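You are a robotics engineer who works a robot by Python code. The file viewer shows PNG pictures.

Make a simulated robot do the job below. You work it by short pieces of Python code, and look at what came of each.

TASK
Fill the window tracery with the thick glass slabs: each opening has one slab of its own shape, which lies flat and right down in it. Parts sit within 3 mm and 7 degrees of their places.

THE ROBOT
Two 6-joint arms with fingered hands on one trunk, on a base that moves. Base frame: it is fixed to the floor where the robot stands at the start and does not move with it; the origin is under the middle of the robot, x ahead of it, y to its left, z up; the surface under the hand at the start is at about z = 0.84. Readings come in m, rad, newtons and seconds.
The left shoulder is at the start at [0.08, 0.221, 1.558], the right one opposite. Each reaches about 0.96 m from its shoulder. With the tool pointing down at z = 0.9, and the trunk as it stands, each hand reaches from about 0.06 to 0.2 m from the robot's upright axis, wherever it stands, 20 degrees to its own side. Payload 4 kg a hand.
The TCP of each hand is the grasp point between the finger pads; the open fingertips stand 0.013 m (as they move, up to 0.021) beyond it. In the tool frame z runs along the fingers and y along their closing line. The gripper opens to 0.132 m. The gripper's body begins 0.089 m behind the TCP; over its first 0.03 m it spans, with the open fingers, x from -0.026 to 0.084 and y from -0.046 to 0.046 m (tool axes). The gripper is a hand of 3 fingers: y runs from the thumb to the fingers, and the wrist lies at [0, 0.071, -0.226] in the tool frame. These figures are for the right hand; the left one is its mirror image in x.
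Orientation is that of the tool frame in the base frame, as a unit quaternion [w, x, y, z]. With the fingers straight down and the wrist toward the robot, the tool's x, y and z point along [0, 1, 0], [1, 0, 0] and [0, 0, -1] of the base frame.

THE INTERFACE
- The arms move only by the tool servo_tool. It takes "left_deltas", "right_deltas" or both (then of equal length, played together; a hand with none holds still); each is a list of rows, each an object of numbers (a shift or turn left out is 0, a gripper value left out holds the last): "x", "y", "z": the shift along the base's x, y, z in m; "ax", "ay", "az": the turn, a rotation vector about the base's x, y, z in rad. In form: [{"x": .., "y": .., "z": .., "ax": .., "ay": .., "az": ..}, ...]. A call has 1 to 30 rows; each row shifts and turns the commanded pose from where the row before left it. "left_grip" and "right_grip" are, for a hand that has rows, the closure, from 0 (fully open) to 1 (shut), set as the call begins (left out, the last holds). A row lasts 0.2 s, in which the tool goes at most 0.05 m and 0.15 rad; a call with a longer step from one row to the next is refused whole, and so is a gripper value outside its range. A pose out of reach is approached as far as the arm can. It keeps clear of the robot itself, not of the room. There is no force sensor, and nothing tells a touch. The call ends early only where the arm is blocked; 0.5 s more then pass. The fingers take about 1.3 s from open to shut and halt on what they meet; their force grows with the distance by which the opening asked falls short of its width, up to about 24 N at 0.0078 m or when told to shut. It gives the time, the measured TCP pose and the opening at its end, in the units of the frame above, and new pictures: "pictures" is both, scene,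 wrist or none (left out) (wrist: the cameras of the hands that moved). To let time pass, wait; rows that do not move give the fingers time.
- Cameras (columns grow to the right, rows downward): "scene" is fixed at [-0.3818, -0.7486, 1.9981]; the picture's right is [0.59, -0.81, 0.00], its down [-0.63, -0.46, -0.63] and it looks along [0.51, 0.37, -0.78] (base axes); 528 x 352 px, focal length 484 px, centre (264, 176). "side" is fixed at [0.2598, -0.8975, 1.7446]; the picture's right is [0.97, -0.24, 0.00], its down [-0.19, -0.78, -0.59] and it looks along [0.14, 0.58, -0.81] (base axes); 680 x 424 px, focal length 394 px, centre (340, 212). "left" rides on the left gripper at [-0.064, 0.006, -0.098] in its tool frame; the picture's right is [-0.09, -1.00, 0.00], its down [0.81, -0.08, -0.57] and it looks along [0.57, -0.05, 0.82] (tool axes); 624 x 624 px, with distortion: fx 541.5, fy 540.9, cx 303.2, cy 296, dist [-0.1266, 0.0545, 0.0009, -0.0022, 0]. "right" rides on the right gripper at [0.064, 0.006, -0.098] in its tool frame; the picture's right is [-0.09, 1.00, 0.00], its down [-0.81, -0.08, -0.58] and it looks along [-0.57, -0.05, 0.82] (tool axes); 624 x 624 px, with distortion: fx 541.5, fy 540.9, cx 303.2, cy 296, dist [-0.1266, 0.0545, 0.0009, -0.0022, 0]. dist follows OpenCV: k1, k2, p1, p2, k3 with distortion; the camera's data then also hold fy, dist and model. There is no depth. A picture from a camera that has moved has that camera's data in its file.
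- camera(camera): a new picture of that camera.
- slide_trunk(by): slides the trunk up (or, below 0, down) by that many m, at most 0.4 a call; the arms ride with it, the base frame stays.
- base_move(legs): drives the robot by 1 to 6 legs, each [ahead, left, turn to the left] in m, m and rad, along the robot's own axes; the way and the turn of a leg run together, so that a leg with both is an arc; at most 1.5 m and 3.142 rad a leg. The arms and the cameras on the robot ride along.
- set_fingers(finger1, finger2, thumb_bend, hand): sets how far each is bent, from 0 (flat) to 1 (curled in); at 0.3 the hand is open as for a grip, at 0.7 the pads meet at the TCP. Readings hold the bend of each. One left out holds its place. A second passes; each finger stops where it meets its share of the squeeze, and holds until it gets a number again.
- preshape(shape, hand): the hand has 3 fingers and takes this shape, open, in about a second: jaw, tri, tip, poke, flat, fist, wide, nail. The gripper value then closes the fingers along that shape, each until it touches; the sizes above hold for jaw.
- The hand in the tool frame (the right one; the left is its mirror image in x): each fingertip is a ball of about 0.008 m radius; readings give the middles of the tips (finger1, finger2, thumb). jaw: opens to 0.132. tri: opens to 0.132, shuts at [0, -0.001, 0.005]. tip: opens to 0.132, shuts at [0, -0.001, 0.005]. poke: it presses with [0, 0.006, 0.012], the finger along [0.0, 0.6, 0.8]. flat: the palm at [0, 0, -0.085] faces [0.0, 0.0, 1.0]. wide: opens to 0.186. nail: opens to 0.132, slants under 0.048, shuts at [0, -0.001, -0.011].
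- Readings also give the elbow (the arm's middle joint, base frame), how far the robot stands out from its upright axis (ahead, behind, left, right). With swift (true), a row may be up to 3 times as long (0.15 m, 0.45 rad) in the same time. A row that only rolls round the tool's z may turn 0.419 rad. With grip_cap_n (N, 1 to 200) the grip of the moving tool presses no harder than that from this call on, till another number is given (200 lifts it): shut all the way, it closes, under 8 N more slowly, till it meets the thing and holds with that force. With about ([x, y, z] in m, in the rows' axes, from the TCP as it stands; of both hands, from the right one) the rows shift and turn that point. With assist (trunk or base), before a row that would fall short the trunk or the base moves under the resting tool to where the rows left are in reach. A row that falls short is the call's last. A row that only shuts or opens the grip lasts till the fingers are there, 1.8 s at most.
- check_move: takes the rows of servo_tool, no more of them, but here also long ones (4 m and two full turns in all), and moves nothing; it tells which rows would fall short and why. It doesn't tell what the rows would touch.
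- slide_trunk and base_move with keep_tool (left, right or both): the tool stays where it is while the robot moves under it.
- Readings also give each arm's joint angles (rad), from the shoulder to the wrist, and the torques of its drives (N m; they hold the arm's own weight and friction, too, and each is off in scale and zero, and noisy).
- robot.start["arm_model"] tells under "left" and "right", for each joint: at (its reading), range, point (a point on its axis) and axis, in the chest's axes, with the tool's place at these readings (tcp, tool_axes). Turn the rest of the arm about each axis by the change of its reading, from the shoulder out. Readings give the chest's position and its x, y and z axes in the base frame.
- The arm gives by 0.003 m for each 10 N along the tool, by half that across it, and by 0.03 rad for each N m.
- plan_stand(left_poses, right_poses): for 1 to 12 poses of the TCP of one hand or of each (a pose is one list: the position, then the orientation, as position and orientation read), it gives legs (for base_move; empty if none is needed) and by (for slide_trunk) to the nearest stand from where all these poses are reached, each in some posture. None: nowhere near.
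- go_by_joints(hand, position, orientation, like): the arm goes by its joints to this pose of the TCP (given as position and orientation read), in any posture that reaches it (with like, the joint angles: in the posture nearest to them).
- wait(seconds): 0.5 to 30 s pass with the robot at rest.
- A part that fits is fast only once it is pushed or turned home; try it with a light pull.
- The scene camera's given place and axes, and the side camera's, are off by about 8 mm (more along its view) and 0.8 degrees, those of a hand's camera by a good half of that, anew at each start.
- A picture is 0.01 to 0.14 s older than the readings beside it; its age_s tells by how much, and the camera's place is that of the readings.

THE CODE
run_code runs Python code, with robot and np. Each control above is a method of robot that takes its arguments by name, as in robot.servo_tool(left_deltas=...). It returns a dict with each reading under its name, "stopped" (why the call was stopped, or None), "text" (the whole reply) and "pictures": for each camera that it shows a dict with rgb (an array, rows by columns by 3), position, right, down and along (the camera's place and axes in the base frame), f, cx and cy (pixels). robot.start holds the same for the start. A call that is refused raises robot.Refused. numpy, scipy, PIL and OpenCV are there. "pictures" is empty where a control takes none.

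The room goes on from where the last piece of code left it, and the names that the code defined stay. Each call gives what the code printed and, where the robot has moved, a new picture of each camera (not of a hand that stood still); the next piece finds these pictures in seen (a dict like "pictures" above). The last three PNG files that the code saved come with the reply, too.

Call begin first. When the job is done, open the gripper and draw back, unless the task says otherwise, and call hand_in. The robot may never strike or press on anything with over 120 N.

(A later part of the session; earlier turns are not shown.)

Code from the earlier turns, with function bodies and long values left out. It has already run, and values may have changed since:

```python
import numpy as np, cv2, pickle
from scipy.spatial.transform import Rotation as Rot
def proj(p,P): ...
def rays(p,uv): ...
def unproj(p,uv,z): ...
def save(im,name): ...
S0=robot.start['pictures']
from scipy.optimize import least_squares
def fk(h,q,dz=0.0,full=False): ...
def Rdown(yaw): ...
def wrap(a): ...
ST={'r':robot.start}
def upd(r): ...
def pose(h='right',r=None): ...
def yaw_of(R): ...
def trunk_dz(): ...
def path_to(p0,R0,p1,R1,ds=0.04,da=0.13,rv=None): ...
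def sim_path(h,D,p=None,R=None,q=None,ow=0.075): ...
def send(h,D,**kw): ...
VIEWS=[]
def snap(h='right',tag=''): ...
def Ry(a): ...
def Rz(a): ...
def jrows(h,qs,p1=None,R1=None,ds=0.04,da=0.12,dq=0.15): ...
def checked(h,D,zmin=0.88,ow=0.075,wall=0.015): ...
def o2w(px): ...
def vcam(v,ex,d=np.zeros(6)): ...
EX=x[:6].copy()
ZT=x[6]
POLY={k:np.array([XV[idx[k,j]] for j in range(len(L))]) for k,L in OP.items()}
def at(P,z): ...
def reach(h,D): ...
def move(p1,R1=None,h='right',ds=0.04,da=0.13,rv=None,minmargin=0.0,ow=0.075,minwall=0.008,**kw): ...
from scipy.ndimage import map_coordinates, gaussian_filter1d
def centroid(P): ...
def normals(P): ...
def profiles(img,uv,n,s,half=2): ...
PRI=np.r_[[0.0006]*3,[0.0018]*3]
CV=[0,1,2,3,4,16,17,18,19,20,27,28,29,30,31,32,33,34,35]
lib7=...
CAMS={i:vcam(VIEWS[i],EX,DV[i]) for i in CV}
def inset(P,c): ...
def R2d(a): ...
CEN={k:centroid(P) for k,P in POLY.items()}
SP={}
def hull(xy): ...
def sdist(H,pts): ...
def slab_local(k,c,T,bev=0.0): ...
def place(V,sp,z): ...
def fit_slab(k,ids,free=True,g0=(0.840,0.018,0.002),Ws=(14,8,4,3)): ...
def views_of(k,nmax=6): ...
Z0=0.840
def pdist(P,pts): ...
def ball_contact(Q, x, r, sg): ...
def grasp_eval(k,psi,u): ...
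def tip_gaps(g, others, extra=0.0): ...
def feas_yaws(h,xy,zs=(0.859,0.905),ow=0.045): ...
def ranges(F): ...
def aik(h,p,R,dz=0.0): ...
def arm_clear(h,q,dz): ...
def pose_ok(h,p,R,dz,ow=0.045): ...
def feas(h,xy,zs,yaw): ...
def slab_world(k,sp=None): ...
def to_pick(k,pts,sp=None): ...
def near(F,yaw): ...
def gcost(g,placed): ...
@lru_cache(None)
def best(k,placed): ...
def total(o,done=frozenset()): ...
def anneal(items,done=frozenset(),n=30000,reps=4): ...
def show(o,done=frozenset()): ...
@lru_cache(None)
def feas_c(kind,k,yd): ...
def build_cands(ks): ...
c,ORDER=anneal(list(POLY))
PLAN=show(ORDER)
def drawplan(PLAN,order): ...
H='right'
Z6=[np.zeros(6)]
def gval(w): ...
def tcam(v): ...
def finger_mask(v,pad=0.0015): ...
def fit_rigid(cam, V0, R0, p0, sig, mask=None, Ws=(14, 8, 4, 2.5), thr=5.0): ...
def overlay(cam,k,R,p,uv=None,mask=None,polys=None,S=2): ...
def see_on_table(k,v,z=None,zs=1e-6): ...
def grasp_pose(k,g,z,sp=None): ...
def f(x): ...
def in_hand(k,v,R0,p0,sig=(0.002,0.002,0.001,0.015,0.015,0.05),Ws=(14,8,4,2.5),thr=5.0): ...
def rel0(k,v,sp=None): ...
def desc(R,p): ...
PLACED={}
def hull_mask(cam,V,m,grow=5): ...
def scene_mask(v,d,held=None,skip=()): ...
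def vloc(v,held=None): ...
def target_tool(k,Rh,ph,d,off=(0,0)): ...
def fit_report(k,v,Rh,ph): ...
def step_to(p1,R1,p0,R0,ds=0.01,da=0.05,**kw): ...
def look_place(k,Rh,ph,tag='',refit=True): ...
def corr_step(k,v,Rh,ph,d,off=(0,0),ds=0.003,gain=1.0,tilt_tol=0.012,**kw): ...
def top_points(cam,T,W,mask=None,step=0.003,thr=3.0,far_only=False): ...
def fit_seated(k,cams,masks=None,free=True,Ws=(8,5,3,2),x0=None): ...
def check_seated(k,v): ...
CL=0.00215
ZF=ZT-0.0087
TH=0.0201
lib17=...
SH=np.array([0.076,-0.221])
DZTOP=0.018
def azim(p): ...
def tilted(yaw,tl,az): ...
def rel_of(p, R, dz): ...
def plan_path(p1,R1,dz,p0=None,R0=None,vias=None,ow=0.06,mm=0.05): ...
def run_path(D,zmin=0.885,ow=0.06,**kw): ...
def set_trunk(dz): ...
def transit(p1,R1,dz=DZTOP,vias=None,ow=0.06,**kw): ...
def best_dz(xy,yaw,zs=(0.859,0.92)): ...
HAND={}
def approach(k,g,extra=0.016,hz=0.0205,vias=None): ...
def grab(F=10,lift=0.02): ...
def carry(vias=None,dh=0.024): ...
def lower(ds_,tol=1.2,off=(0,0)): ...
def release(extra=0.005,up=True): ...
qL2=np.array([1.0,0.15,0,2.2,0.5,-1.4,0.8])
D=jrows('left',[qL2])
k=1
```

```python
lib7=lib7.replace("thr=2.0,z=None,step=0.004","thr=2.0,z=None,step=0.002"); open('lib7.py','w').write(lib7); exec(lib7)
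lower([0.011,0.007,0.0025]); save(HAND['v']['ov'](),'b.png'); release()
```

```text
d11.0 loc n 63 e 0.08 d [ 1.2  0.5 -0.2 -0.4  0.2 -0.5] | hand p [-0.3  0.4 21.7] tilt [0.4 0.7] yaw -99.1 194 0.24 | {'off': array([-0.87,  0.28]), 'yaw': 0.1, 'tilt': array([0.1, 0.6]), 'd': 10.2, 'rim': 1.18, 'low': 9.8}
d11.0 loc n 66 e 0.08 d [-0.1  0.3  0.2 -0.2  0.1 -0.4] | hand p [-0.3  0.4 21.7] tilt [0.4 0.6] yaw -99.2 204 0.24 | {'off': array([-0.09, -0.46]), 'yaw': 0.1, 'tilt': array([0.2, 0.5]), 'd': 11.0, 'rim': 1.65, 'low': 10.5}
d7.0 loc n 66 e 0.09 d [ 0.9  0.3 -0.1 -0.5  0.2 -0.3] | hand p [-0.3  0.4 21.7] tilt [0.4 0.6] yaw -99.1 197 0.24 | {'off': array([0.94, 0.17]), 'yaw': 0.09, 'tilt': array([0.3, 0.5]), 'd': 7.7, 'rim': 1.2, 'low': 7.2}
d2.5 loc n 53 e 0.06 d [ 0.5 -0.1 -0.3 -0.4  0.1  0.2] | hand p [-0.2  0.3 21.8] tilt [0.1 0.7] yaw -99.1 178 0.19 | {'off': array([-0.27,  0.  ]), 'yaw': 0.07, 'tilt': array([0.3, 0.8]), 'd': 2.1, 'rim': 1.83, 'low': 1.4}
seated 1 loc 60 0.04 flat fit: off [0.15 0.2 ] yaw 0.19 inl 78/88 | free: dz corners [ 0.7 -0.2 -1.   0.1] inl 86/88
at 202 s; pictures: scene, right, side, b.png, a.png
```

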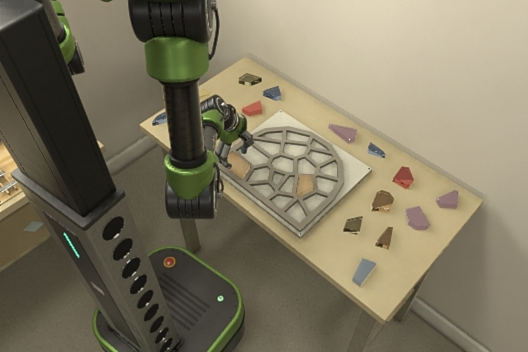

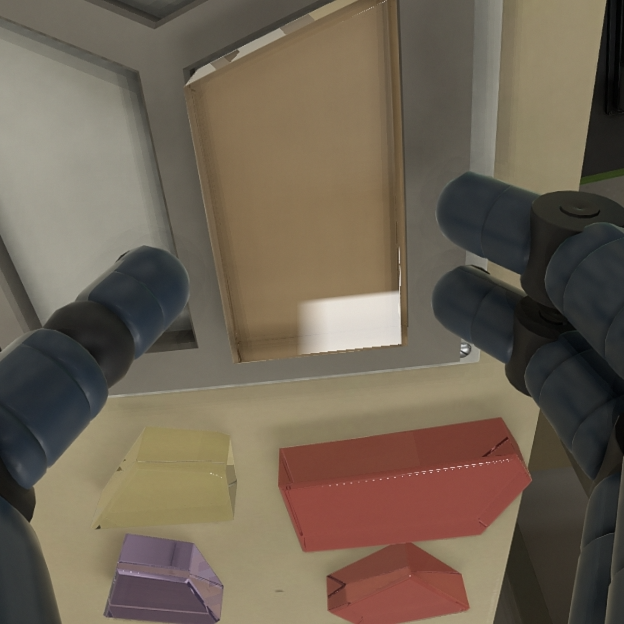

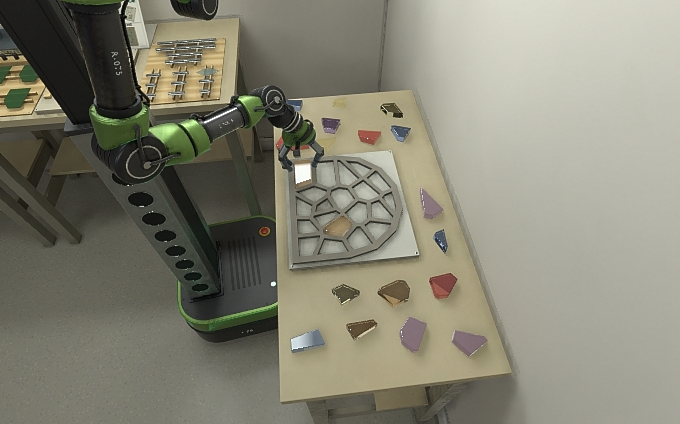

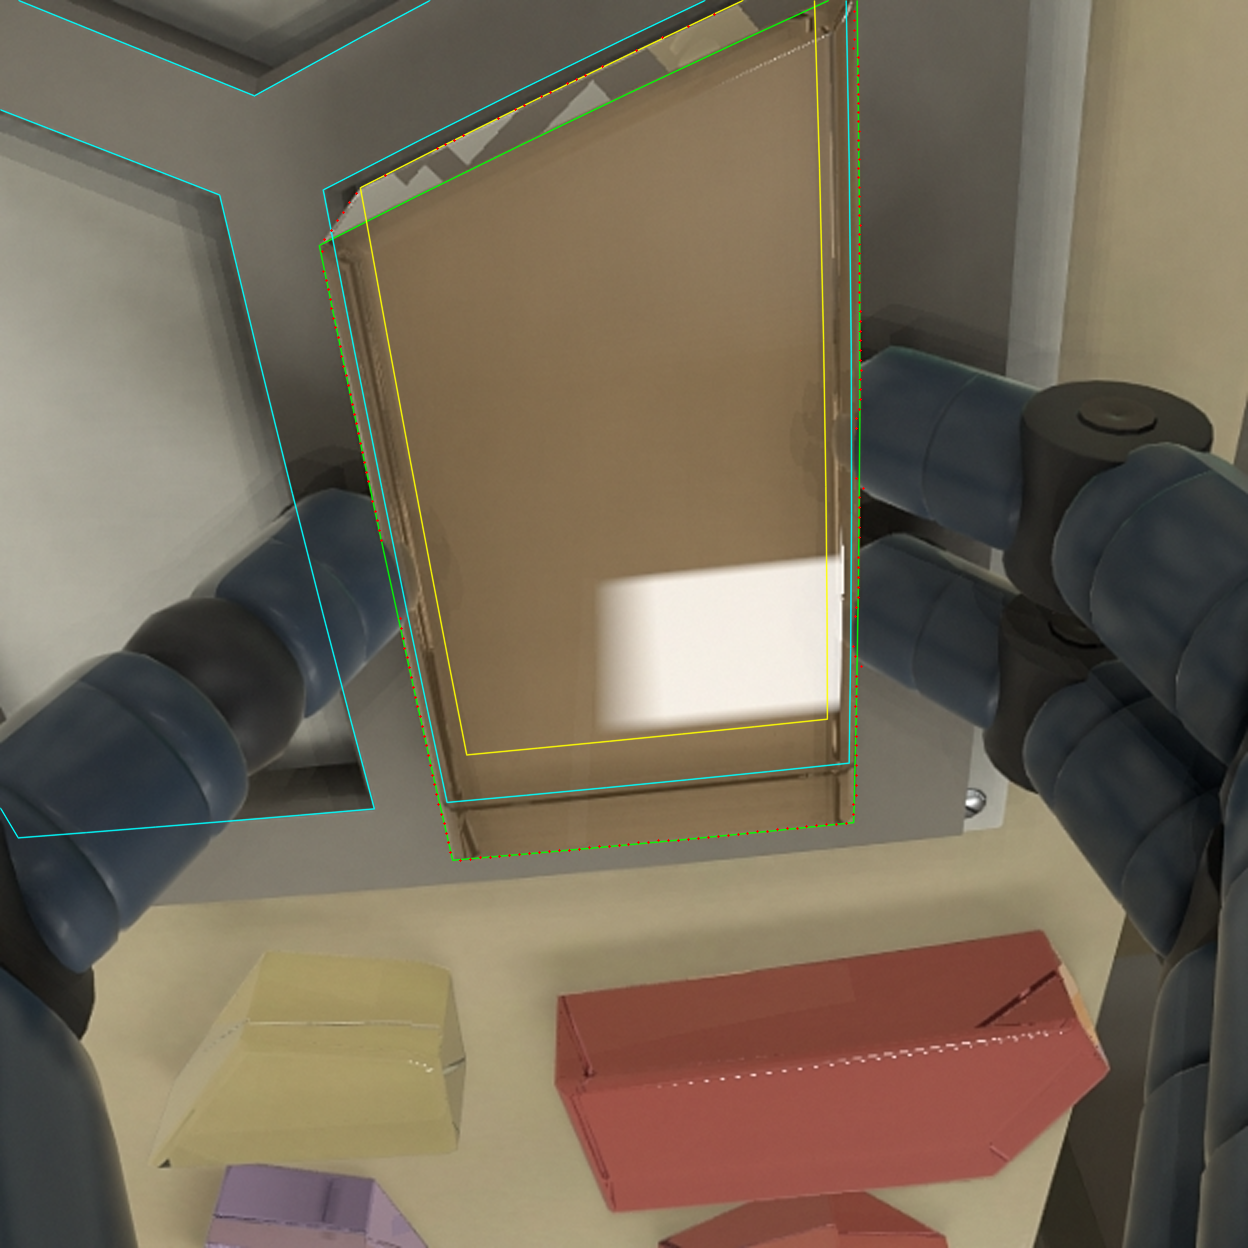

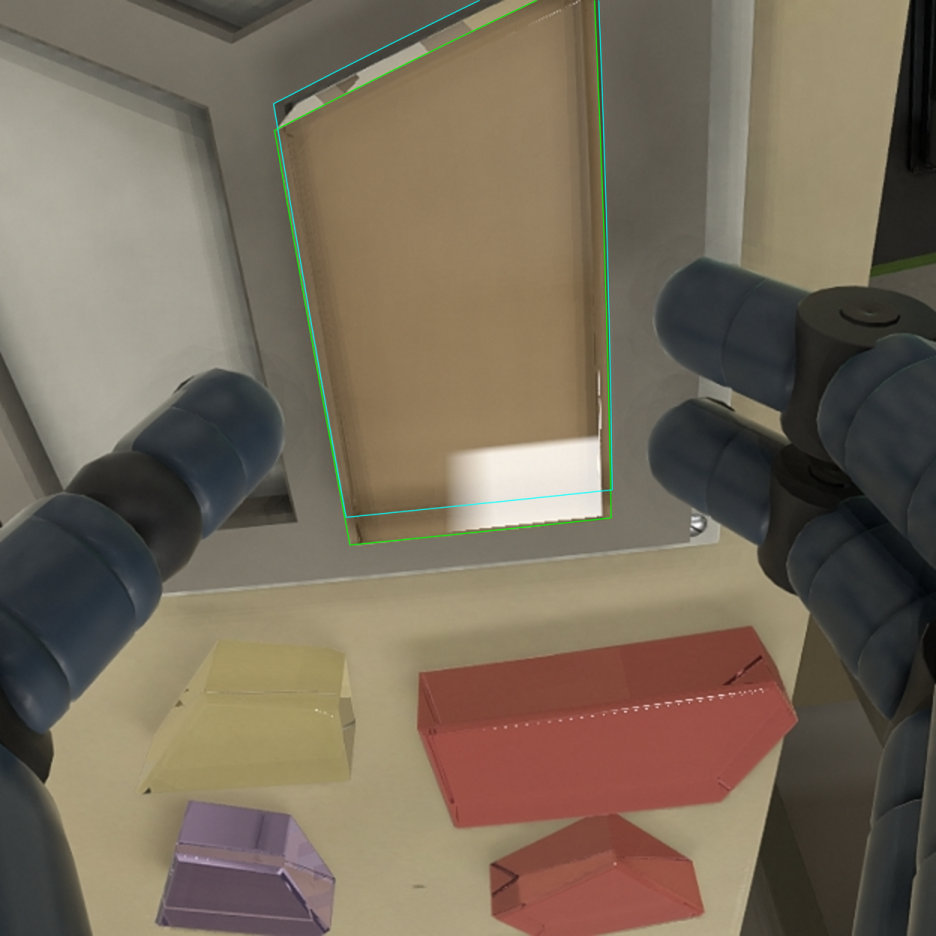

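```python
ini=[(0,(49,1185)),(0,(113,684)),(0,(205,445)),(0,(405,262)),(0,(665,183)),(0,(950,218)),(0,(1183,368)),(3,(1312,600)),(4,(1335,815)),(4,(1266,1352))]
OUT=np.array([unproj(CAMS[i],proj(VIEWS[i],o2w(p)),ZT)[0,:2] for i,p in ini])
lib18=r'''
def line_points(cam,A,B,Nin,W,mask,step=0.002,thr=2.0,first=True,minsc=0.010):
    # points on segments A-B (3D); Nin: side from which the search comes (first edge wins) 
    P=[];N=[];T=[]
    for a,b,n in zip(A,B,Nin):
        L=np.linalg.norm(b-a)
        if L<0.005: continue
        t=np.linspace(0.002/L,1-0.002/L,int((L-0.004)/step)+1)[:,None]; P.append(a+(b-a)*t); N.append(np.tile(n,(len(t),1))); T.append(np.tile((b-a)/L,(len(t),1)))
    if not P: return None
    P,N,T=map(np.concatenate,(P,N,T)); uv=proj(cam,P); tt=proj(cam,P+T*1e-3)-uv; nn=proj(cam,P-N*1e-3)-uv
    n=np.c_[-tt[:,1],tt[:,0]]; n/=np.linalg.norm(n,axis=1,keepdims=True); sc=(n*nn).sum(1); n*=np.sign(sc)[:,None]; sc=np.abs(sc)*1e3
    ok=np.isfinite(uv).all(1)&np.isfinite(n).all(1); ok[ok]&=(uv[ok]>8).all(1)&(uv[ok]<615).all(1); ok&=np.nan_to_num(sc)*minsc>2*W
    if mask is not None:
        ii=np.where(ok)[0]; ok[ii]=~mask[uv[ii,1].round().astype(int),uv[ii,0].round().astype(int)]
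    ii=np.where(ok)[0]
    if not len(ii): return None
    s=np.arange(-W-2,W+2.01,0.25); pr=profiles(cam['rgb'].astype(np.float32),uv[ii],n[ii],s)
    d=np.linalg.norm(gaussian_filter1d(pr,2.0,axis=1,order=1,mode='nearest'),axis=2)*4/1.73; keep=[];oo=[]
    for a,i in enumerate(ii):
        dd=d[a]; pk=np.where((dd[1:-1]>dd[:-2])&(dd[1:-1]>=dd[2:])&(dd[1:-1]>max(thr,0.25*dd.max() if not first else min(5,0.2*dd.max()))))[0]+1
        if not len(pk): continue
        m=pk[0] if first else pk[np.argmax(dd[pk])]
        if abs(s[m])>W: continue
        keep.append(i); oo.append(s[m]+0.25*0.5*(dd[m-1]-dd[m+1])/(dd[m-1]-2*dd[m]+dd[m+1]))
    if not keep: return None
    keep=np.array(keep)
    return dict(uv=uv[keep]+np.array(oo)[:,None]*n[keep],sc=sc[keep],a=P[keep],n=N[keep][:,:2])
def poly_segs(P,z,sign=1,sel=None):
    A=at(P,z); B=np.roll(A,-1,0); N=at(normals(P),0)*sign
    return (A,B,N) if sel is None else (A[sel],B[sel],N[sel])
def lres(cam,E):
    d=rays(cam,E['uv']); t=(E['a'][:,2]-cam['position'][2])/d[:,2]; W=cam['position'][:2]+d[:,:2]*t[:,None]
    return ((W-E['a'][:,:2])*E['n']).sum(1)*E['sc']
def seated_top(j): return (inset(POLY[j],CL)-CEN[j])@R2d(PLACED[j][2]).T+PLACED[j][:2]
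def vloc(v,held=None,skip=()):
    vcam(v,EX); d=np.zeros(6); m0=scene_mask(v,d,held,skip=tuple(PLACED)); n=0;e=9
    for W in (10,6,4,2.5,2):
        cam=vcam(v,EX,d); mm=m0.astype(np.uint8)
        for j in PLACED: hull_mask(cam,np.r_[at(seated_top(j),ZT),at(seated_top(j),ZF+TH)],mm,int(W)+1)
        m=mm>0; Es=[]
        S=[poly_segs(P,ZT) for j,P in POLY.items()]+[poly_segs(OUT,ZT,-1)]
        E=line_points(cam,*[np.concatenate([s[i] for s in S]) for i in range(3)],W,m)
        if E: E['w']=np.ones(len(E['sc'])); Es.append(E)
        S=[]
        for j in PLACED:
            if j in skip: continue
            P=seated_top(j); S.append(poly_segs(P,ZF+TH,1,((cam['position'][:2]-P)*normals(P)).sum(1)<0))
        if S and W<=6:
            E=line_points(cam,*[np.concatenate([s[i] for s in S]) for i in range(3)],W,m0,step=0.004,thr=4,first=False)
            if E: E['w']=np.full(len(E['sc']),0.5); Es.append(E)
        if sum(len(E['sc']) for E in Es)<15: continue
        E={k_:np.concatenate([a[k_] for a in Es]) for k_ in Es[0]}
        s=least_squares(lambda x:np.r_[lres(vcam(v,EX,x*PRI),E)*E['w']/(0.1*W+0.3),x*2],d/PRI,loss='cauchy'); d=s.x*PRI
        r=lres(vcam(v,EX,d),E); n=int((np.abs(r)<0.8).sum()); e=float(np.median(np.abs(r)))
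    v['d']=d; v['vp']=v['mp']+d[:3]; v['vR']=Rot.from_rotvec(d[3:]).as_matrix()@v['mR']
    return v['vp'],v['vR'],n,e,m
'''
open('lib18.py','w').write(lib18); exec(lib18)
for W in(8,4,2):
    A,B,N=poly_segs(OUT,ZT,-1); lines=[]
    for j in range(len(OUT)):
        pts=[]
        for i in CV:
            E=line_points(CAMS[i],A[j:j+1],B[j:j+1],N[j:j+1],W,finger_mask(VIEWS[i]),minsc=0.015)
            if E: pts.append(unproj(CAMS[i],E['uv'],ZT)[:,:2])
        pts=np.concatenate(pts); t=(pts-A[j,:2])@(B[j]-A[j])[:2]/np.sum((B[j]-A[j])**2); o=(pts-A[j,:2])@N[j,:2]
        s=least_squares(lambda x:(o-x[0]*1e-3*(1-t)-x[1]*1e-3*t)/0.0002,[np.median(o)*1e3]*2,loss='cauchy')
        a=A[j,:2]+N[j,:2]*s.x[0]*1e-3; b=B[j,:2]+N[j,:2]*s.x[1]*1e-3; n=np.array([(b-a)[1],-(b-a)[0]]); lines.append((n,n@a))
        if W==2: print(j,len(pts),s.x,np.median(np.abs(s.fun))*0.2)
    OUT=np.array([np.linalg.solve([lines[j-1][0],lines[j][0]],[lines[j-1][1],lines[j][1]]) for j in range(len(OUT))])
print(OUT)
for v in VIEWS[-6:]:
    d0=v.get('d'); 
    if v['tag']=='seated1': print(v['tag'],d0*1e3,vloc(v)[2:4],v['d']*1e3)
```

```text
0 498 [ 0.0001 -0.0001] 0.05064547127277513
1 236 [-0.0003  0.0007] 0.04278800165131094
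2 268 [-0.0002  0.0008] 0.03994696761838096
3 328 [0. 0.] 0.032313290101688694
4 314 [ 0.002  -0.0007] 0.06229962636737139
5 258 [ 0.0007 -0.0004] 0.03303277285232612
6 154 [ 0.0005 -0.0003] 0.027624506360103725
7 91 [ 0.0111 -0.0004] 0.029650221210261465
8 177 [-0.0023  0.0038] 0.032431217226326185
9 1083 [-0.  0.] 0.044796065267853055
[[ 0.2977 -0.0358]
 [ 0.4446 -0.0555]
 [ 0.5152 -0.083 ]
 [ 0.5677 -0.1412]
 [ 0.5908 -0.2179]
 [ 0.5801 -0.2979]
 [ 0.5377 -0.3657]
 [ 0.4716 -0.4081]
 [ 0.3965 -0.416 ]
 [ 0.2493 -0.3963]]
seated1 [ 0.6346  0.0764 -0.1961 -0.1298  0.0581  0.1571] (185, 0.07901465920238118) [ 0.6654  0.1201 -0.3286 -0.1278 -0.3031 -0.1416]
at 202 s; pictures: none, as the robot has not moved
```

```python
k=15; v=approach(k,PLAN[k],hz=0.020); save(overlay(tcam(v),k,HAND['R'],HAND['p']),'a.png')
```

```text
pick 15 yaw -102 dz -0.042 margin 0.47
 moved since survey [-0.6 -0.  -0.4] n 79 e 0.32
 low: err [ 0.7 -0.2 -0. ] yaw 0.2 z read 19.1 110 0.25
at 225 s; pictures: scene, right, left, side, a.png
```

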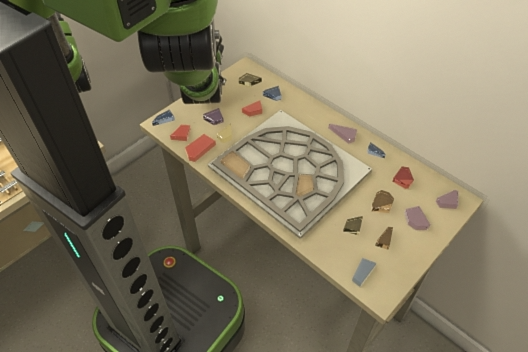

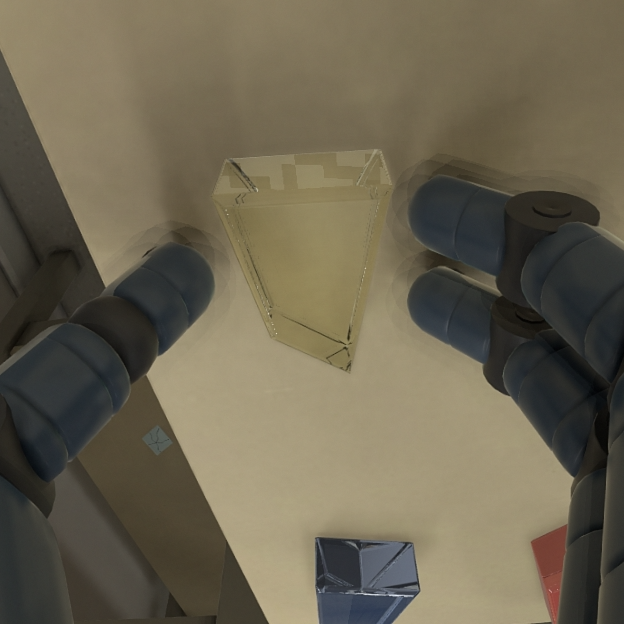

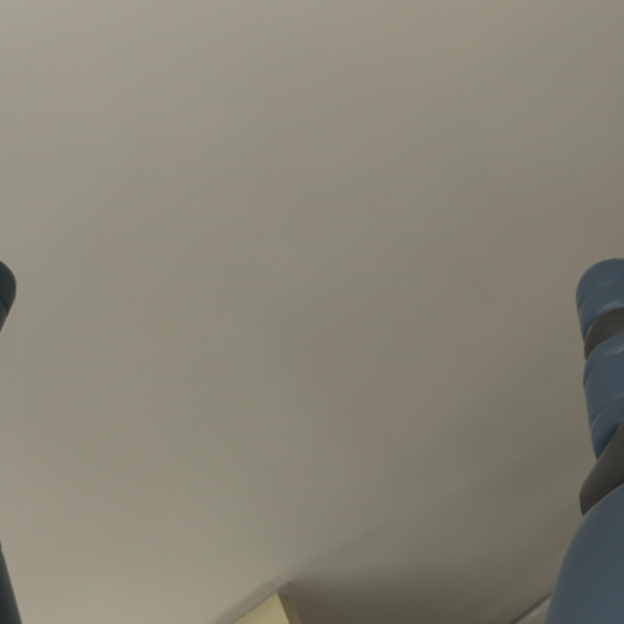

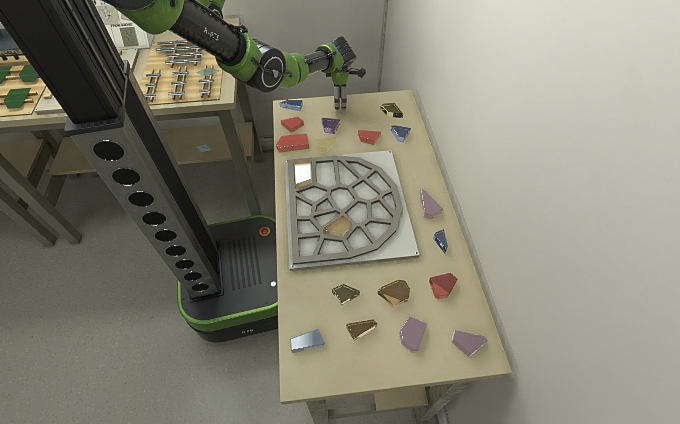

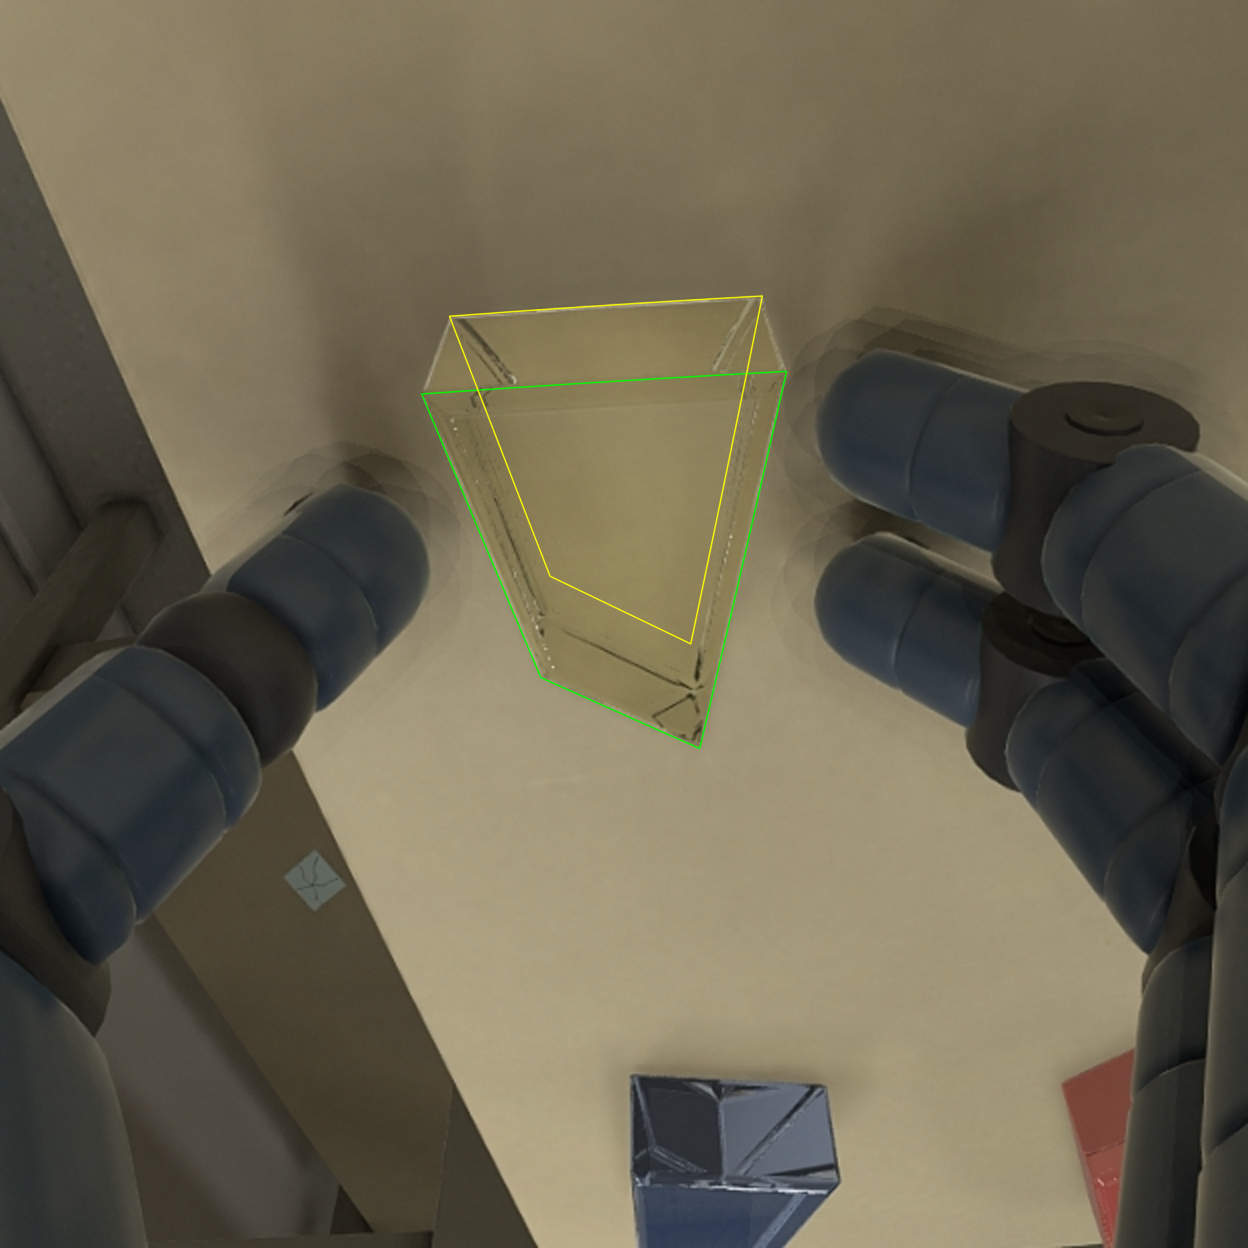

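```python
def dfinal(): return max(0.0015,0.0152+0.0087-HAND['p'][2])
grab(F=9); carry(); lower([0.012,0.007,dfinal()]); save(cv2.resize(HAND['v']['ov'](),(936,936),interpolation=cv2.INTER_AREA),'b.png'); release()
```

```text
before p [ 2.7  0.1 20. ] tilt [-0.2 -0.5] yaw 15.2
 closed p [ 3.2 -0.6 19.4] tilt [-0.5  0.3] yaw 13.9 101 0.21 width 20.9/25.7
 lifted p [ 2.8 -1.  20. ] tilt [0.6 0.9] yaw 13.8 94 0.21
Traceback (most recent call last):
  File "code44", line 3, in <module>
    grab(F=9); carry(); lower([0.012,0.007,dfinal()]); save(cv2.resize(HAND['v']['ov'](),(936,936),interpolation=cv2.INTER_AREA),'b.png'); release()
               ~~~~~^^
Exception: bad path {'margin': np.float64(-4.411), 'wall': np.float64(0.094), 'zmin': np.float64(0.903), 'jump': np.float64(0.17), 'q': array([ 0.2687, -0.1809,  0.    ,  1.7073,  0.613 , -1.8409,  7.4125])}
at 232 s; pictures: scene, right, left, side
```

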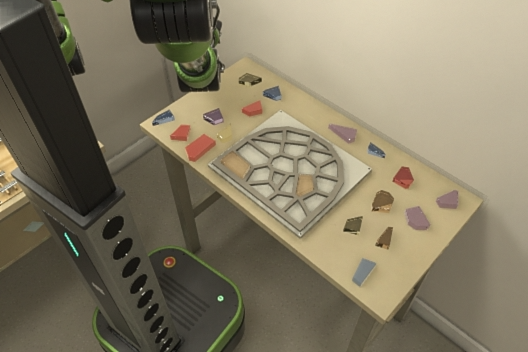

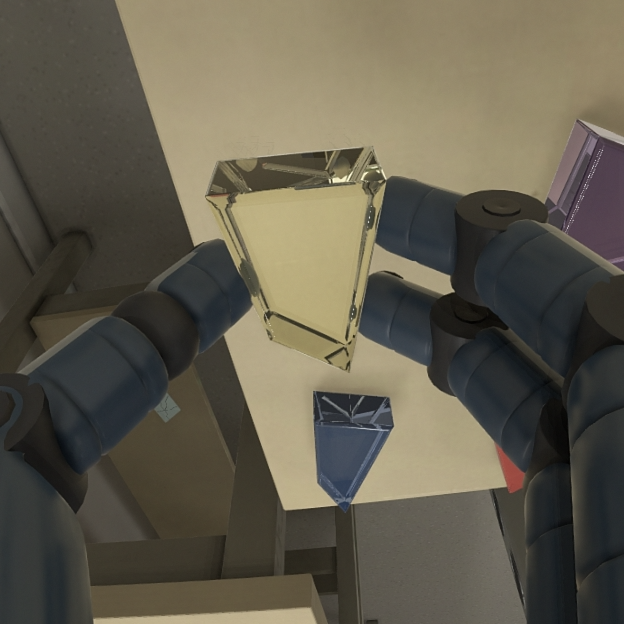

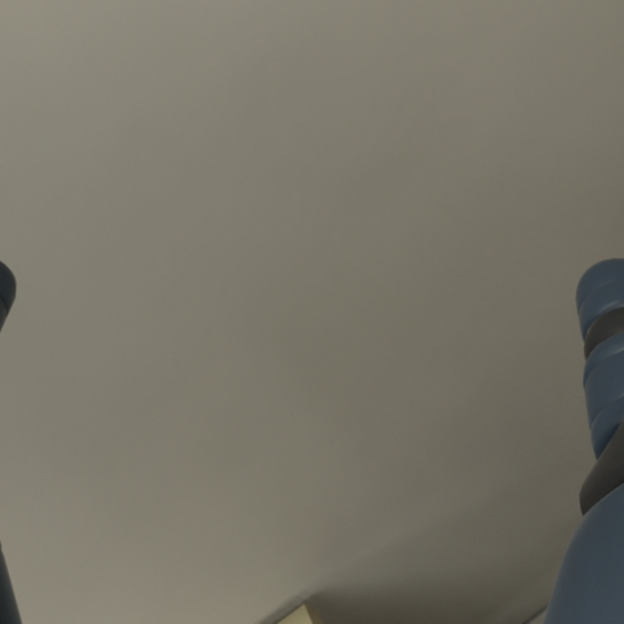

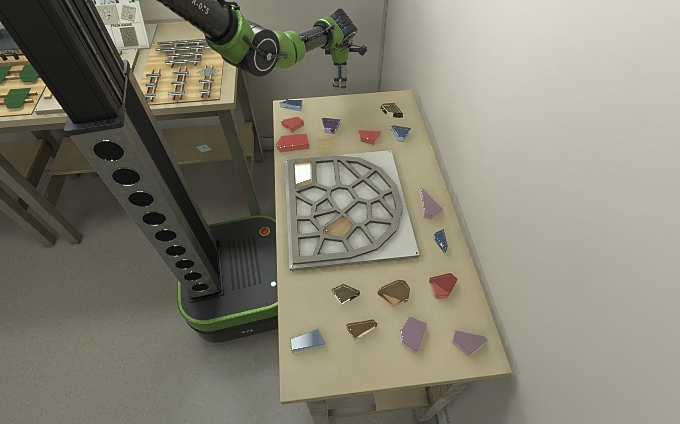

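```python
lib17=lib17.replace("np.arctan2(R[1,1]+R[0,0],R[0,1]-R[1,0])","np.arctan2(R[1,1]-R[0,0],R[0,1]+R[1,0])").replace("HAND={}\n","")
open('lib17.py','w').write(lib17); exec(lib17)
p,R=pose(); print(np.degrees(rel_of(p,R,trunk_dz())),np.degrees(yaw_of(R)),np.degrees(azim(p)))
carry(); lower([0.012,0.007,dfinal()]); save(cv2.resize(HAND['v']['ov'](),(936,936),interpolation=cv2.INTER_AREA),'b.png'); release()
```

```text
-145.21539115053432 -102.06064603200306 43.15537353397141
hover loc n 330 e 0.06 d [ 0.1  0.1  0.5  1.6 -0.3 -0.9] | hand p [ 3.4 -1.3 19.9] tilt [-0.2  0.4] yaw 13.5 108 0.27 | {'off': array([2.  , 0.59]), 'yaw': 0.48, 'tilt': array([-1. , -0.2]), 'd': 23.4, 'rim': -0.07, 'low': 22.9}
d12.0 loc n 304 e 0.06 d [ 0.2  1.  -0.6  0.9  0.2 -1.2] | hand p [ 3.5 -1.3 19.8] tilt [-0.2  0.3] yaw 13.7 117 0.24 | {'off': array([ 0.75, -0.22]), 'yaw': -0.17, 'tilt': array([-0.1,  0.5]), 'd': 12.5, 'rim': 1.42, 'low': 12.3}
d7.0 loc n 295 e 0.06 d [ 0.7  0.  -0.4  0.8  0.3 -0.9] | hand p [ 3.  -1.2 20.4] tilt [ 0.8 -0.6] yaw 14.1 102 0.26 | {'off': array([-0.7, -0.2]), 'yaw': -0.61, 'tilt': array([0.7, 1.6]), 'd': 6.9, 'rim': 1.33, 'low': 6.1}
d4.0 loc n 284 e 0.06 d [ 0.7 -0.   0.   0.7  0.8  0.3] | hand p [ 3.7 -1.  20. ] tilt [ 0.8 -1.1] yaw 13.8 100 0.21 | {'off': array([0.56, 0.31]), 'yaw': 0.16, 'tilt': array([-0. ,  0.4]), 'd': 4.3, 'rim': 1.48, 'low': 4.2}
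seated 15 loc 389 0.06 flat fit: off [0.98 0.2 ] yaw 0.71 inl 45/46 | free: dz corners [-1.1 -1.  -0.7 -0.7] inl 45/46
at 248 s; pictures: scene, right, side, b.png, a.png
```

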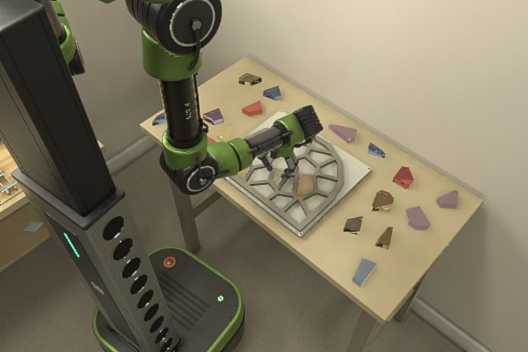

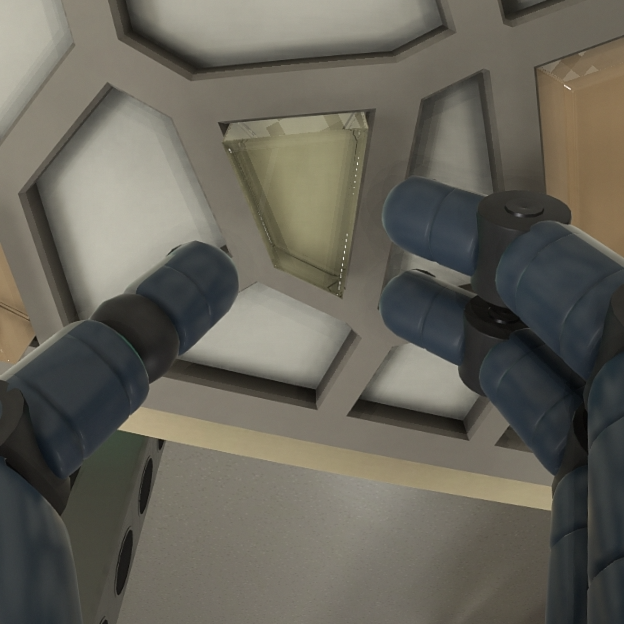

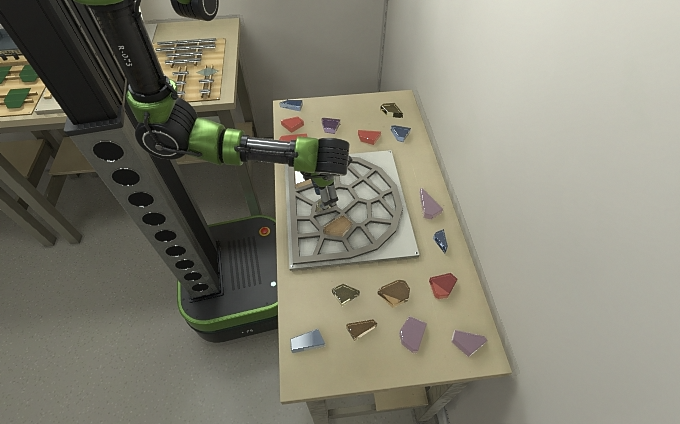

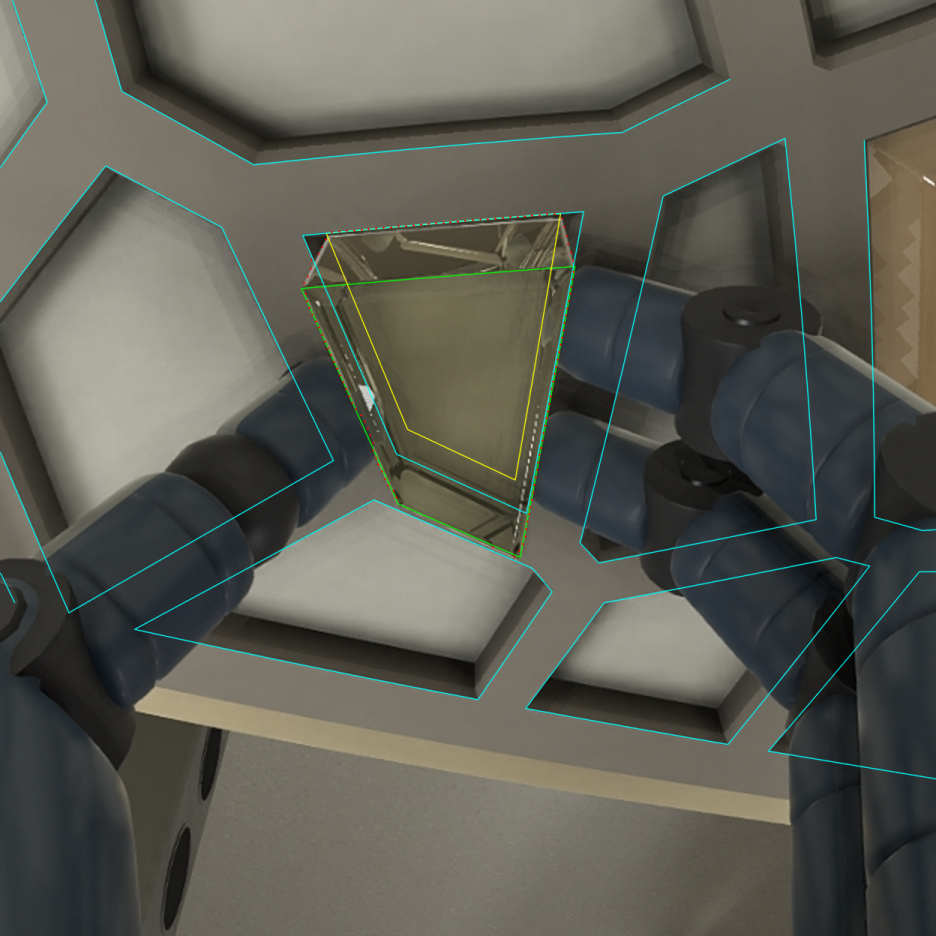

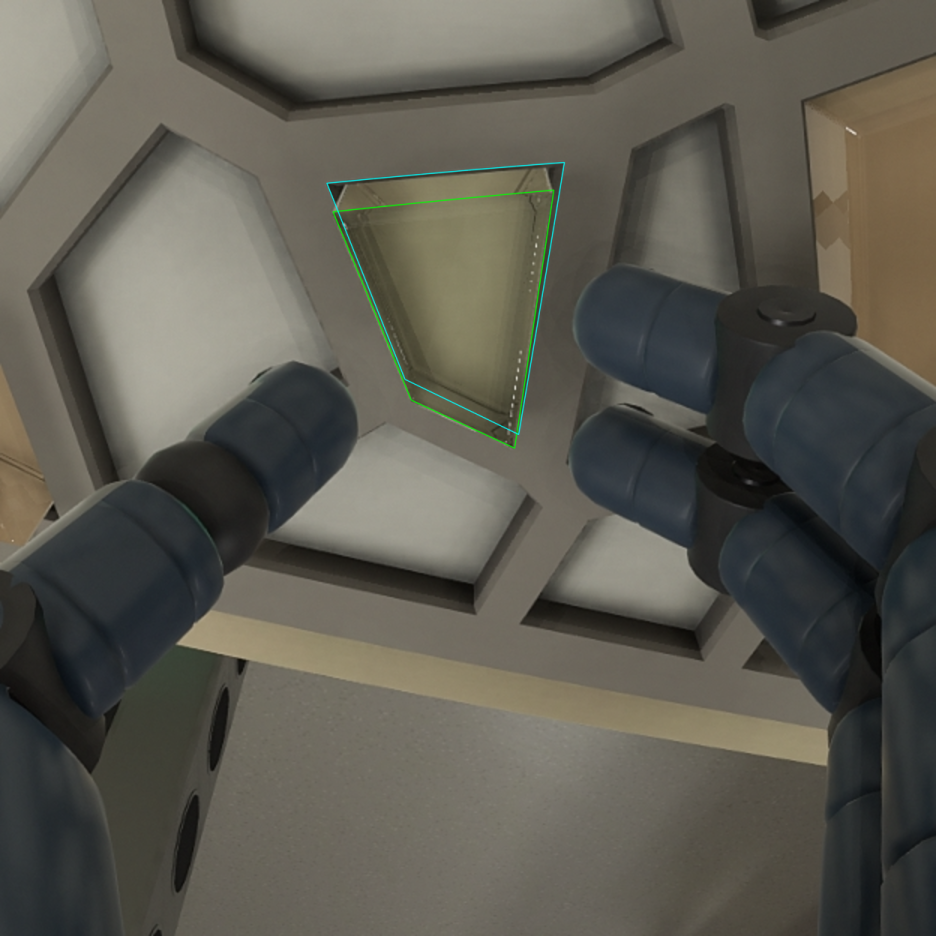

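```python
lib17=lib17.replace("v,Rh,ph=look_place(k,HAND['R'],HAND['p'],'d%.1f'%(d*1e3))","v,Rh,ph=look_place(k,HAND['R'],HAND['p'],'d%.1f'%(d*1e3),refit=d>0.0105)"); open('lib17.py','w').write(lib17); exec(lib17)
def sv(im,name): save(cv2.resize(im,(936,936),interpolation=cv2.INTER_AREA),name)
def do(k,F=10,hz=0.0203,g=None):
    approach(k,g or PLAN[k],hz=hz); grab(F=F); carry(); lower([0.012,0.007,dfinal()]); release()
do(5)
```

```text
pick 5 yaw 91 dz 0.018 margin 0.48
 moved since survey [-0.1 -0.2  0. ] n 136 e 0.22
 low: err [ 0.4 -0.9  1.8] yaw 0.1 z read 21.3 142 0.39
 low: err [ 0.6 -0.5  0.1] yaw 0.3 z read 19.8 146 0.38
 before p [ 0.6 -1.1 20.4] tilt [ 0.1 -0.1] yaw -68.7
 closed p [ 0.4 -0.1 19.8] tilt [0.4 1.1] yaw -68.7 160 0.35 width 29.2/33.2
 lifted p [ 0.5 -0.2 20.1] tilt [-0.4  1. ] yaw -68.8 153 0.29
hover loc n 290 e 0.05 d [ 0.2 -0.4  0.1  0.5  0.  -0.9] | hand p [ 0.2 -0.4 20.1] tilt [ 0.4 -0.6] yaw -68.5 150 0.19 | {'off': array([ 1.32, -1.05]), 'yaw': -0.26, 'tilt': array([ 1.4, -0.1]), 'd': 23.2, 'rim': 0.75, 'low': 22.5}
d12.0 loc n 317 e 0.05 d [ 0.6 -0.4  0.2  0.8  0.4 -1.9] | hand p [ 0.2 -0.4 19.9] tilt [ 0.  -0.6] yaw -68.4 159 0.06 | {'off': array([-0.23, -0.29]), 'yaw': -0.32, 'tilt': array([0.3, 0.1]), 'd': 12.6, 'rim': 1.63, 'low': 12.5}
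d7.0 loc n 319 e 0.05 d [ 1.   0.1  0.1  0.3 -0.7 -1.1] | hand p [ 0.2 -0.4 19.8] tilt [ 0.1 -0.7] yaw -68.5 151 0.08 | {'off': array([-0.13, -0.26]), 'yaw': 0.18, 'tilt': array([0.4, 0.2]), 'd': 7.4, 'rim': 1.82, 'low': 7.2}
d3.8 loc n 326 e 0.05 d [ 0.2 -0.9 -0.2 -0.  -0.4  0.3] | hand p [ 0.2 -0.3 19.8] tilt [-0.  -0.7] yaw -68.5 163 0.06 | {'off': array([-0.2,  0.4]), 'yaw': 0.17, 'tilt': array([0.3, 0.1]), 'd': 4.0, 'rim': 1.63, 'low': 3.9}
seated 5 loc 389 0.06 flat fit: off [-0.87  0.06] yaw -0.30 inl 64/64 | free: dz corners [ 0.1  0.  -0.9 -0.9 -0.2  0.5] inl 64/64
at 298 s; pictures: scene, right, side, a.png
```

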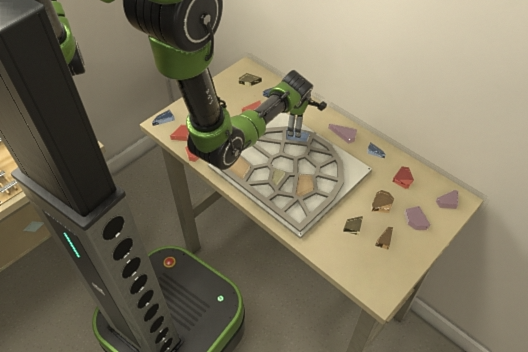

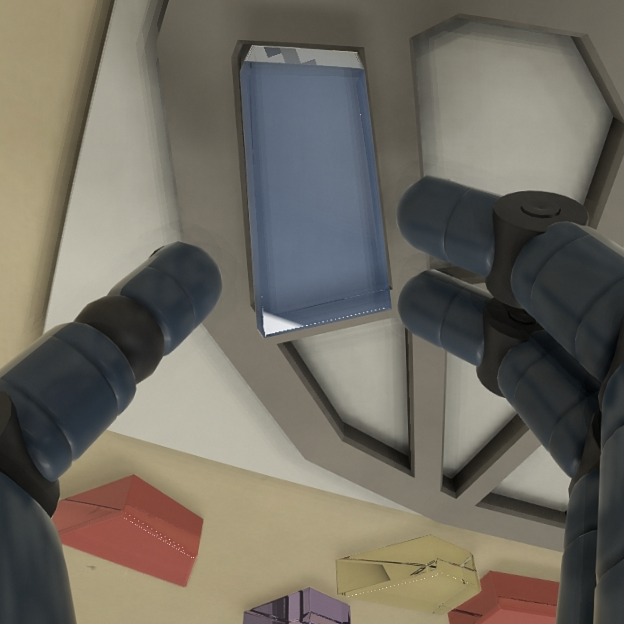

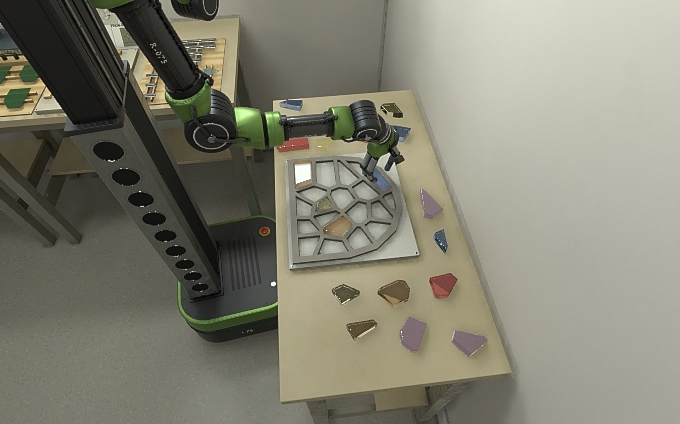

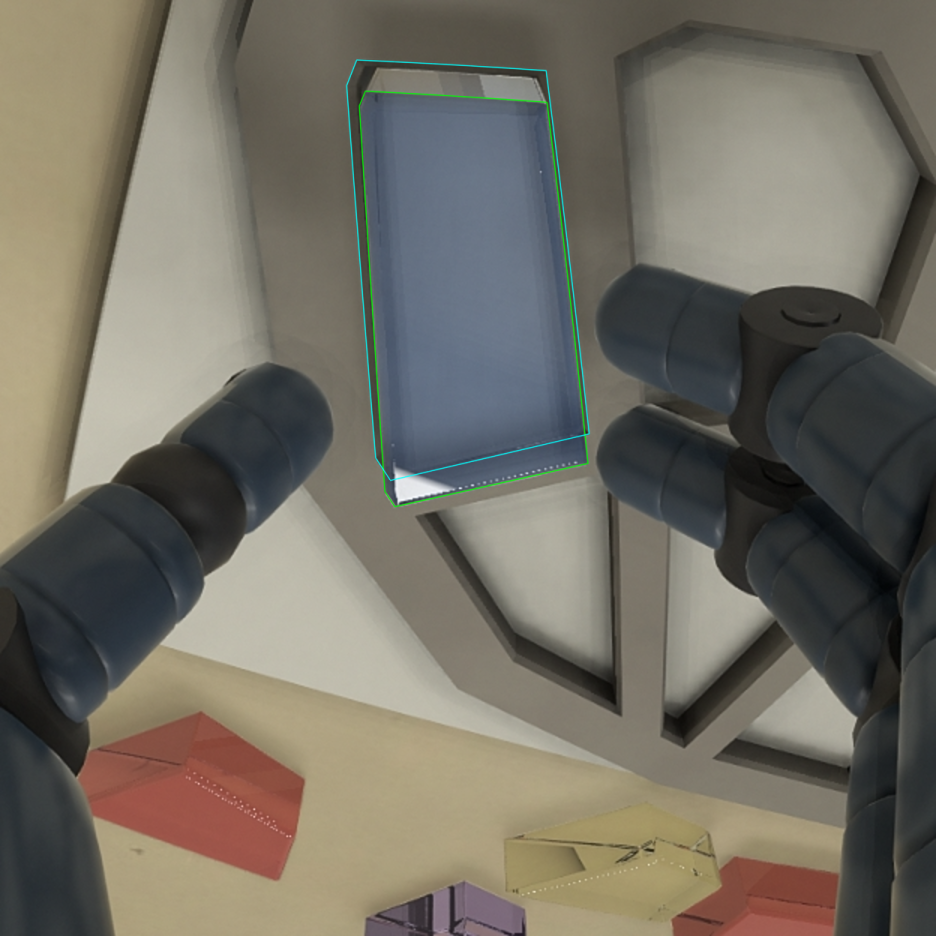

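```python
def replan():
    global ORDER,PLAN
    rem=[k for k in POLY if k not in PLACED]; feas_c.cache_clear(); build_cands(rem); done=frozenset(PLACED)
    c,ORDER=anneal(rem,done,n=12000); print(round(c),ORDER); PLAN=show(ORDER,done); print('regrasp',[k for k,g in PLAN.items() if g['regrasp']])
replan()
do(7,F=12)
```

```text
443 [14, 16, 11, 6, 18, 19, 7, 8, 12, 17, 3, 2, 10, 4, 9, 20]
14 cost   18 psi -159 pickyaw -166 u   0 w  62 ang [  3.   3. -16.] com 0.8 cor 4.3 cross 0 dz (0.02, 0.02) {} 
16 cost   15 psi -132 pickyaw   15 u   0 w  47 ang [-6. -6. -4.] com 0.7 cor 6.1 cross 0 dz (0, 0.02) {} 
11 cost   10 psi  -66 pickyaw -159 u   2 w  66 ang [ 9.  9. 10.] com 0.6 cor 8.8 cross 0 dz (0.02, 0.02) {} 
 6 cost   15 psi -174 pickyaw -178 u   2 w  22 ang [12. 12. 14.] com 0.1 cor 4.3 cross 0 dz (-0.06, 0.02) {} 
18 cost   15 psi -102 pickyaw  -75 u   0 w  42 ang [4. 4. 2.] com 0.5 cor 7.8 cross 0 dz (0.02, 0.02) {} 
19 cost   14 psi  159 pickyaw  -74 u   2 w  43 ang [13. 13. 11.] com 0.2 cor 7.0 cross 0 dz (0.02, 0.02) {} 
 7 cost    9 psi  108 pickyaw   43 u   2 w  66 ang [8. 8. 8.] com 0.8 cor 6.3 cross 0 dz (-0.12, 0.02) {} 
 8 cost   46 psi  147 pickyaw -169 u  10 w  59 ang [19. 19. -1.] com 8.4 cor 3.1 cross 1 dz (-0.24, 0.02) {} 
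12 cost    6 psi -165 pickyaw -116 u   2 w  51 ang [-3. -3. -1.] com 2.3 cor 4.8 cross 0 dz (0.02, 0.02) {} 
17 cost   38 psi  165 pickyaw   75 u   0 w  41 ang [7. 7. 6.] com 1.0 cor 7.0 cross 0 dz (0.02, 0.02) {15: [0.0, 0.0, 1.5]} 
 3 cost   40 psi -177 pickyaw  177 u  -2 w  40 ang [-11. -11. -21.] com 0.4 cor 19.8 cross 0 dz (0.02, 0.02) {} 
 2 cost   53 psi -114 pickyaw  160 u  -2 w  96 ang [-14. -14. -16.] com 0.3 cor 6.9 cross 1 dz (0.02, 0.02) {16: [1.2, 1.2, 0.0]} {17}
10 cost   33 psi  120 pickyaw   87 u   2 w  54 ang [3. 3. 3.] com 1.6 cor 4.4 cross 0 dz (-0.06, 0.02) {11: [1.2, 1.2, 0.0]} 
 4 cost   37 psi -147 pickyaw -113 u  -2 w  29 ang [-9. -9. -9.] com 0.7 cor 18.0 cross 0 dz (0.02, 0.02) {3: [1.3, 1.3, 0.0]} 
 9 cost   53 psi  -60 pickyaw   59 u   0 w  50 ang [3. 3. 3.] com 0.4 cor 4.2 cross 0 dz (-0.3, 0.02) {10: [0.0, 0.0, 1.5]} 
20 cost   40 psi   75 pickyaw -118 u  -2 w  39 ang [-8. -8. -7.] com 0.8 cor 10.1 cross 1 dz (0.02, 0.02) {13: [1.2, 1.3, 0.0]} 
regrasp [16, 18, 3, 9]
pick 7 yaw 43 dz -0.082 margin 0.36
 moved since survey [ 0.8 -1.  -0.1] n 121 e 0.36
 low: err [ 0.7 -0.1 -0.6] yaw 0.5 z read 19.9 168 0.24
 before p [-1.3 -0.5 19.7] tilt [-0.1 -0.2] yaw -161.5
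 closed p [-1.7 -0.4 19.5] tilt [-0.  -0.3] yaw -161.8 148 0.26 width 61.7/66.4
 lifted p [-2.  -0.4 20. ] tilt [0.2 0.4] yaw -161.9 135 0.34
hover loc n 245 e 0.10 d [-1.5 -0.4 -0.   0.1  0.6 -1.8] | hand p [-2.  -0.7 19.5] tilt [-0.3  0.2] yaw -161.8 166 0.23 | {'off': array([ 0.78, -0.51]), 'yaw': 0.15, 'tilt': array([ 0.3, -0.3]), 'd': 24.8, 'rim': 1.25, 'low': 24.5}
d12.0 loc n 238 e 0.09 d [-0.2  0.1  0.2  0.2  0.1 -1.6] | hand p [-2.  -0.7 19.5] tilt [-0.6  0.3] yaw -161.9 174 0.22 | {'off': array([ 0.09, -0.02]), 'yaw': 0.18, 'tilt': array([ 0.6, -0.2]), 'd': 12.1, 'rim': 1.97, 'low': 11.6}
d7.0 loc n 201 e 0.10 d [-0.2  0.8 -0.1  0.2  0.4 -0.3] | hand p [-2.  -0.7 19.5] tilt [-0.6  0.2] yaw -161.9 168 0.04 | {'off': array([-0.19, -0.1 ]), 'yaw': -0.32, 'tilt': array([ 0.6, -0.2]), 'd': 6.8, 'rim': 1.86, 'low': 6.4}
d4.4 loc n 202 e 0.11 d [-0.  -0.3  0.2  0.3  0.5  0. ] | hand p [-2.  -0.6 19.5] tilt [-0.4  0.2] yaw -161.9 140 0.12 | {'off': array([0.02, 0.06]), 'yaw': 0.18, 'tilt': array([ 0.7, -0.1]), 'd': 4.5, 'rim': 1.99, 'low': 4.0}
seated 7 loc 329 0.08 flat fit: off [ 0.32 -0.06] yaw 0.06 inl 66/69 | free: dz corners [-0.7 -0.8 -0.7 -0.5 -0.6 -0.6] inl 69/69
at 340 s; pictures: scene, right, side, a.png
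```

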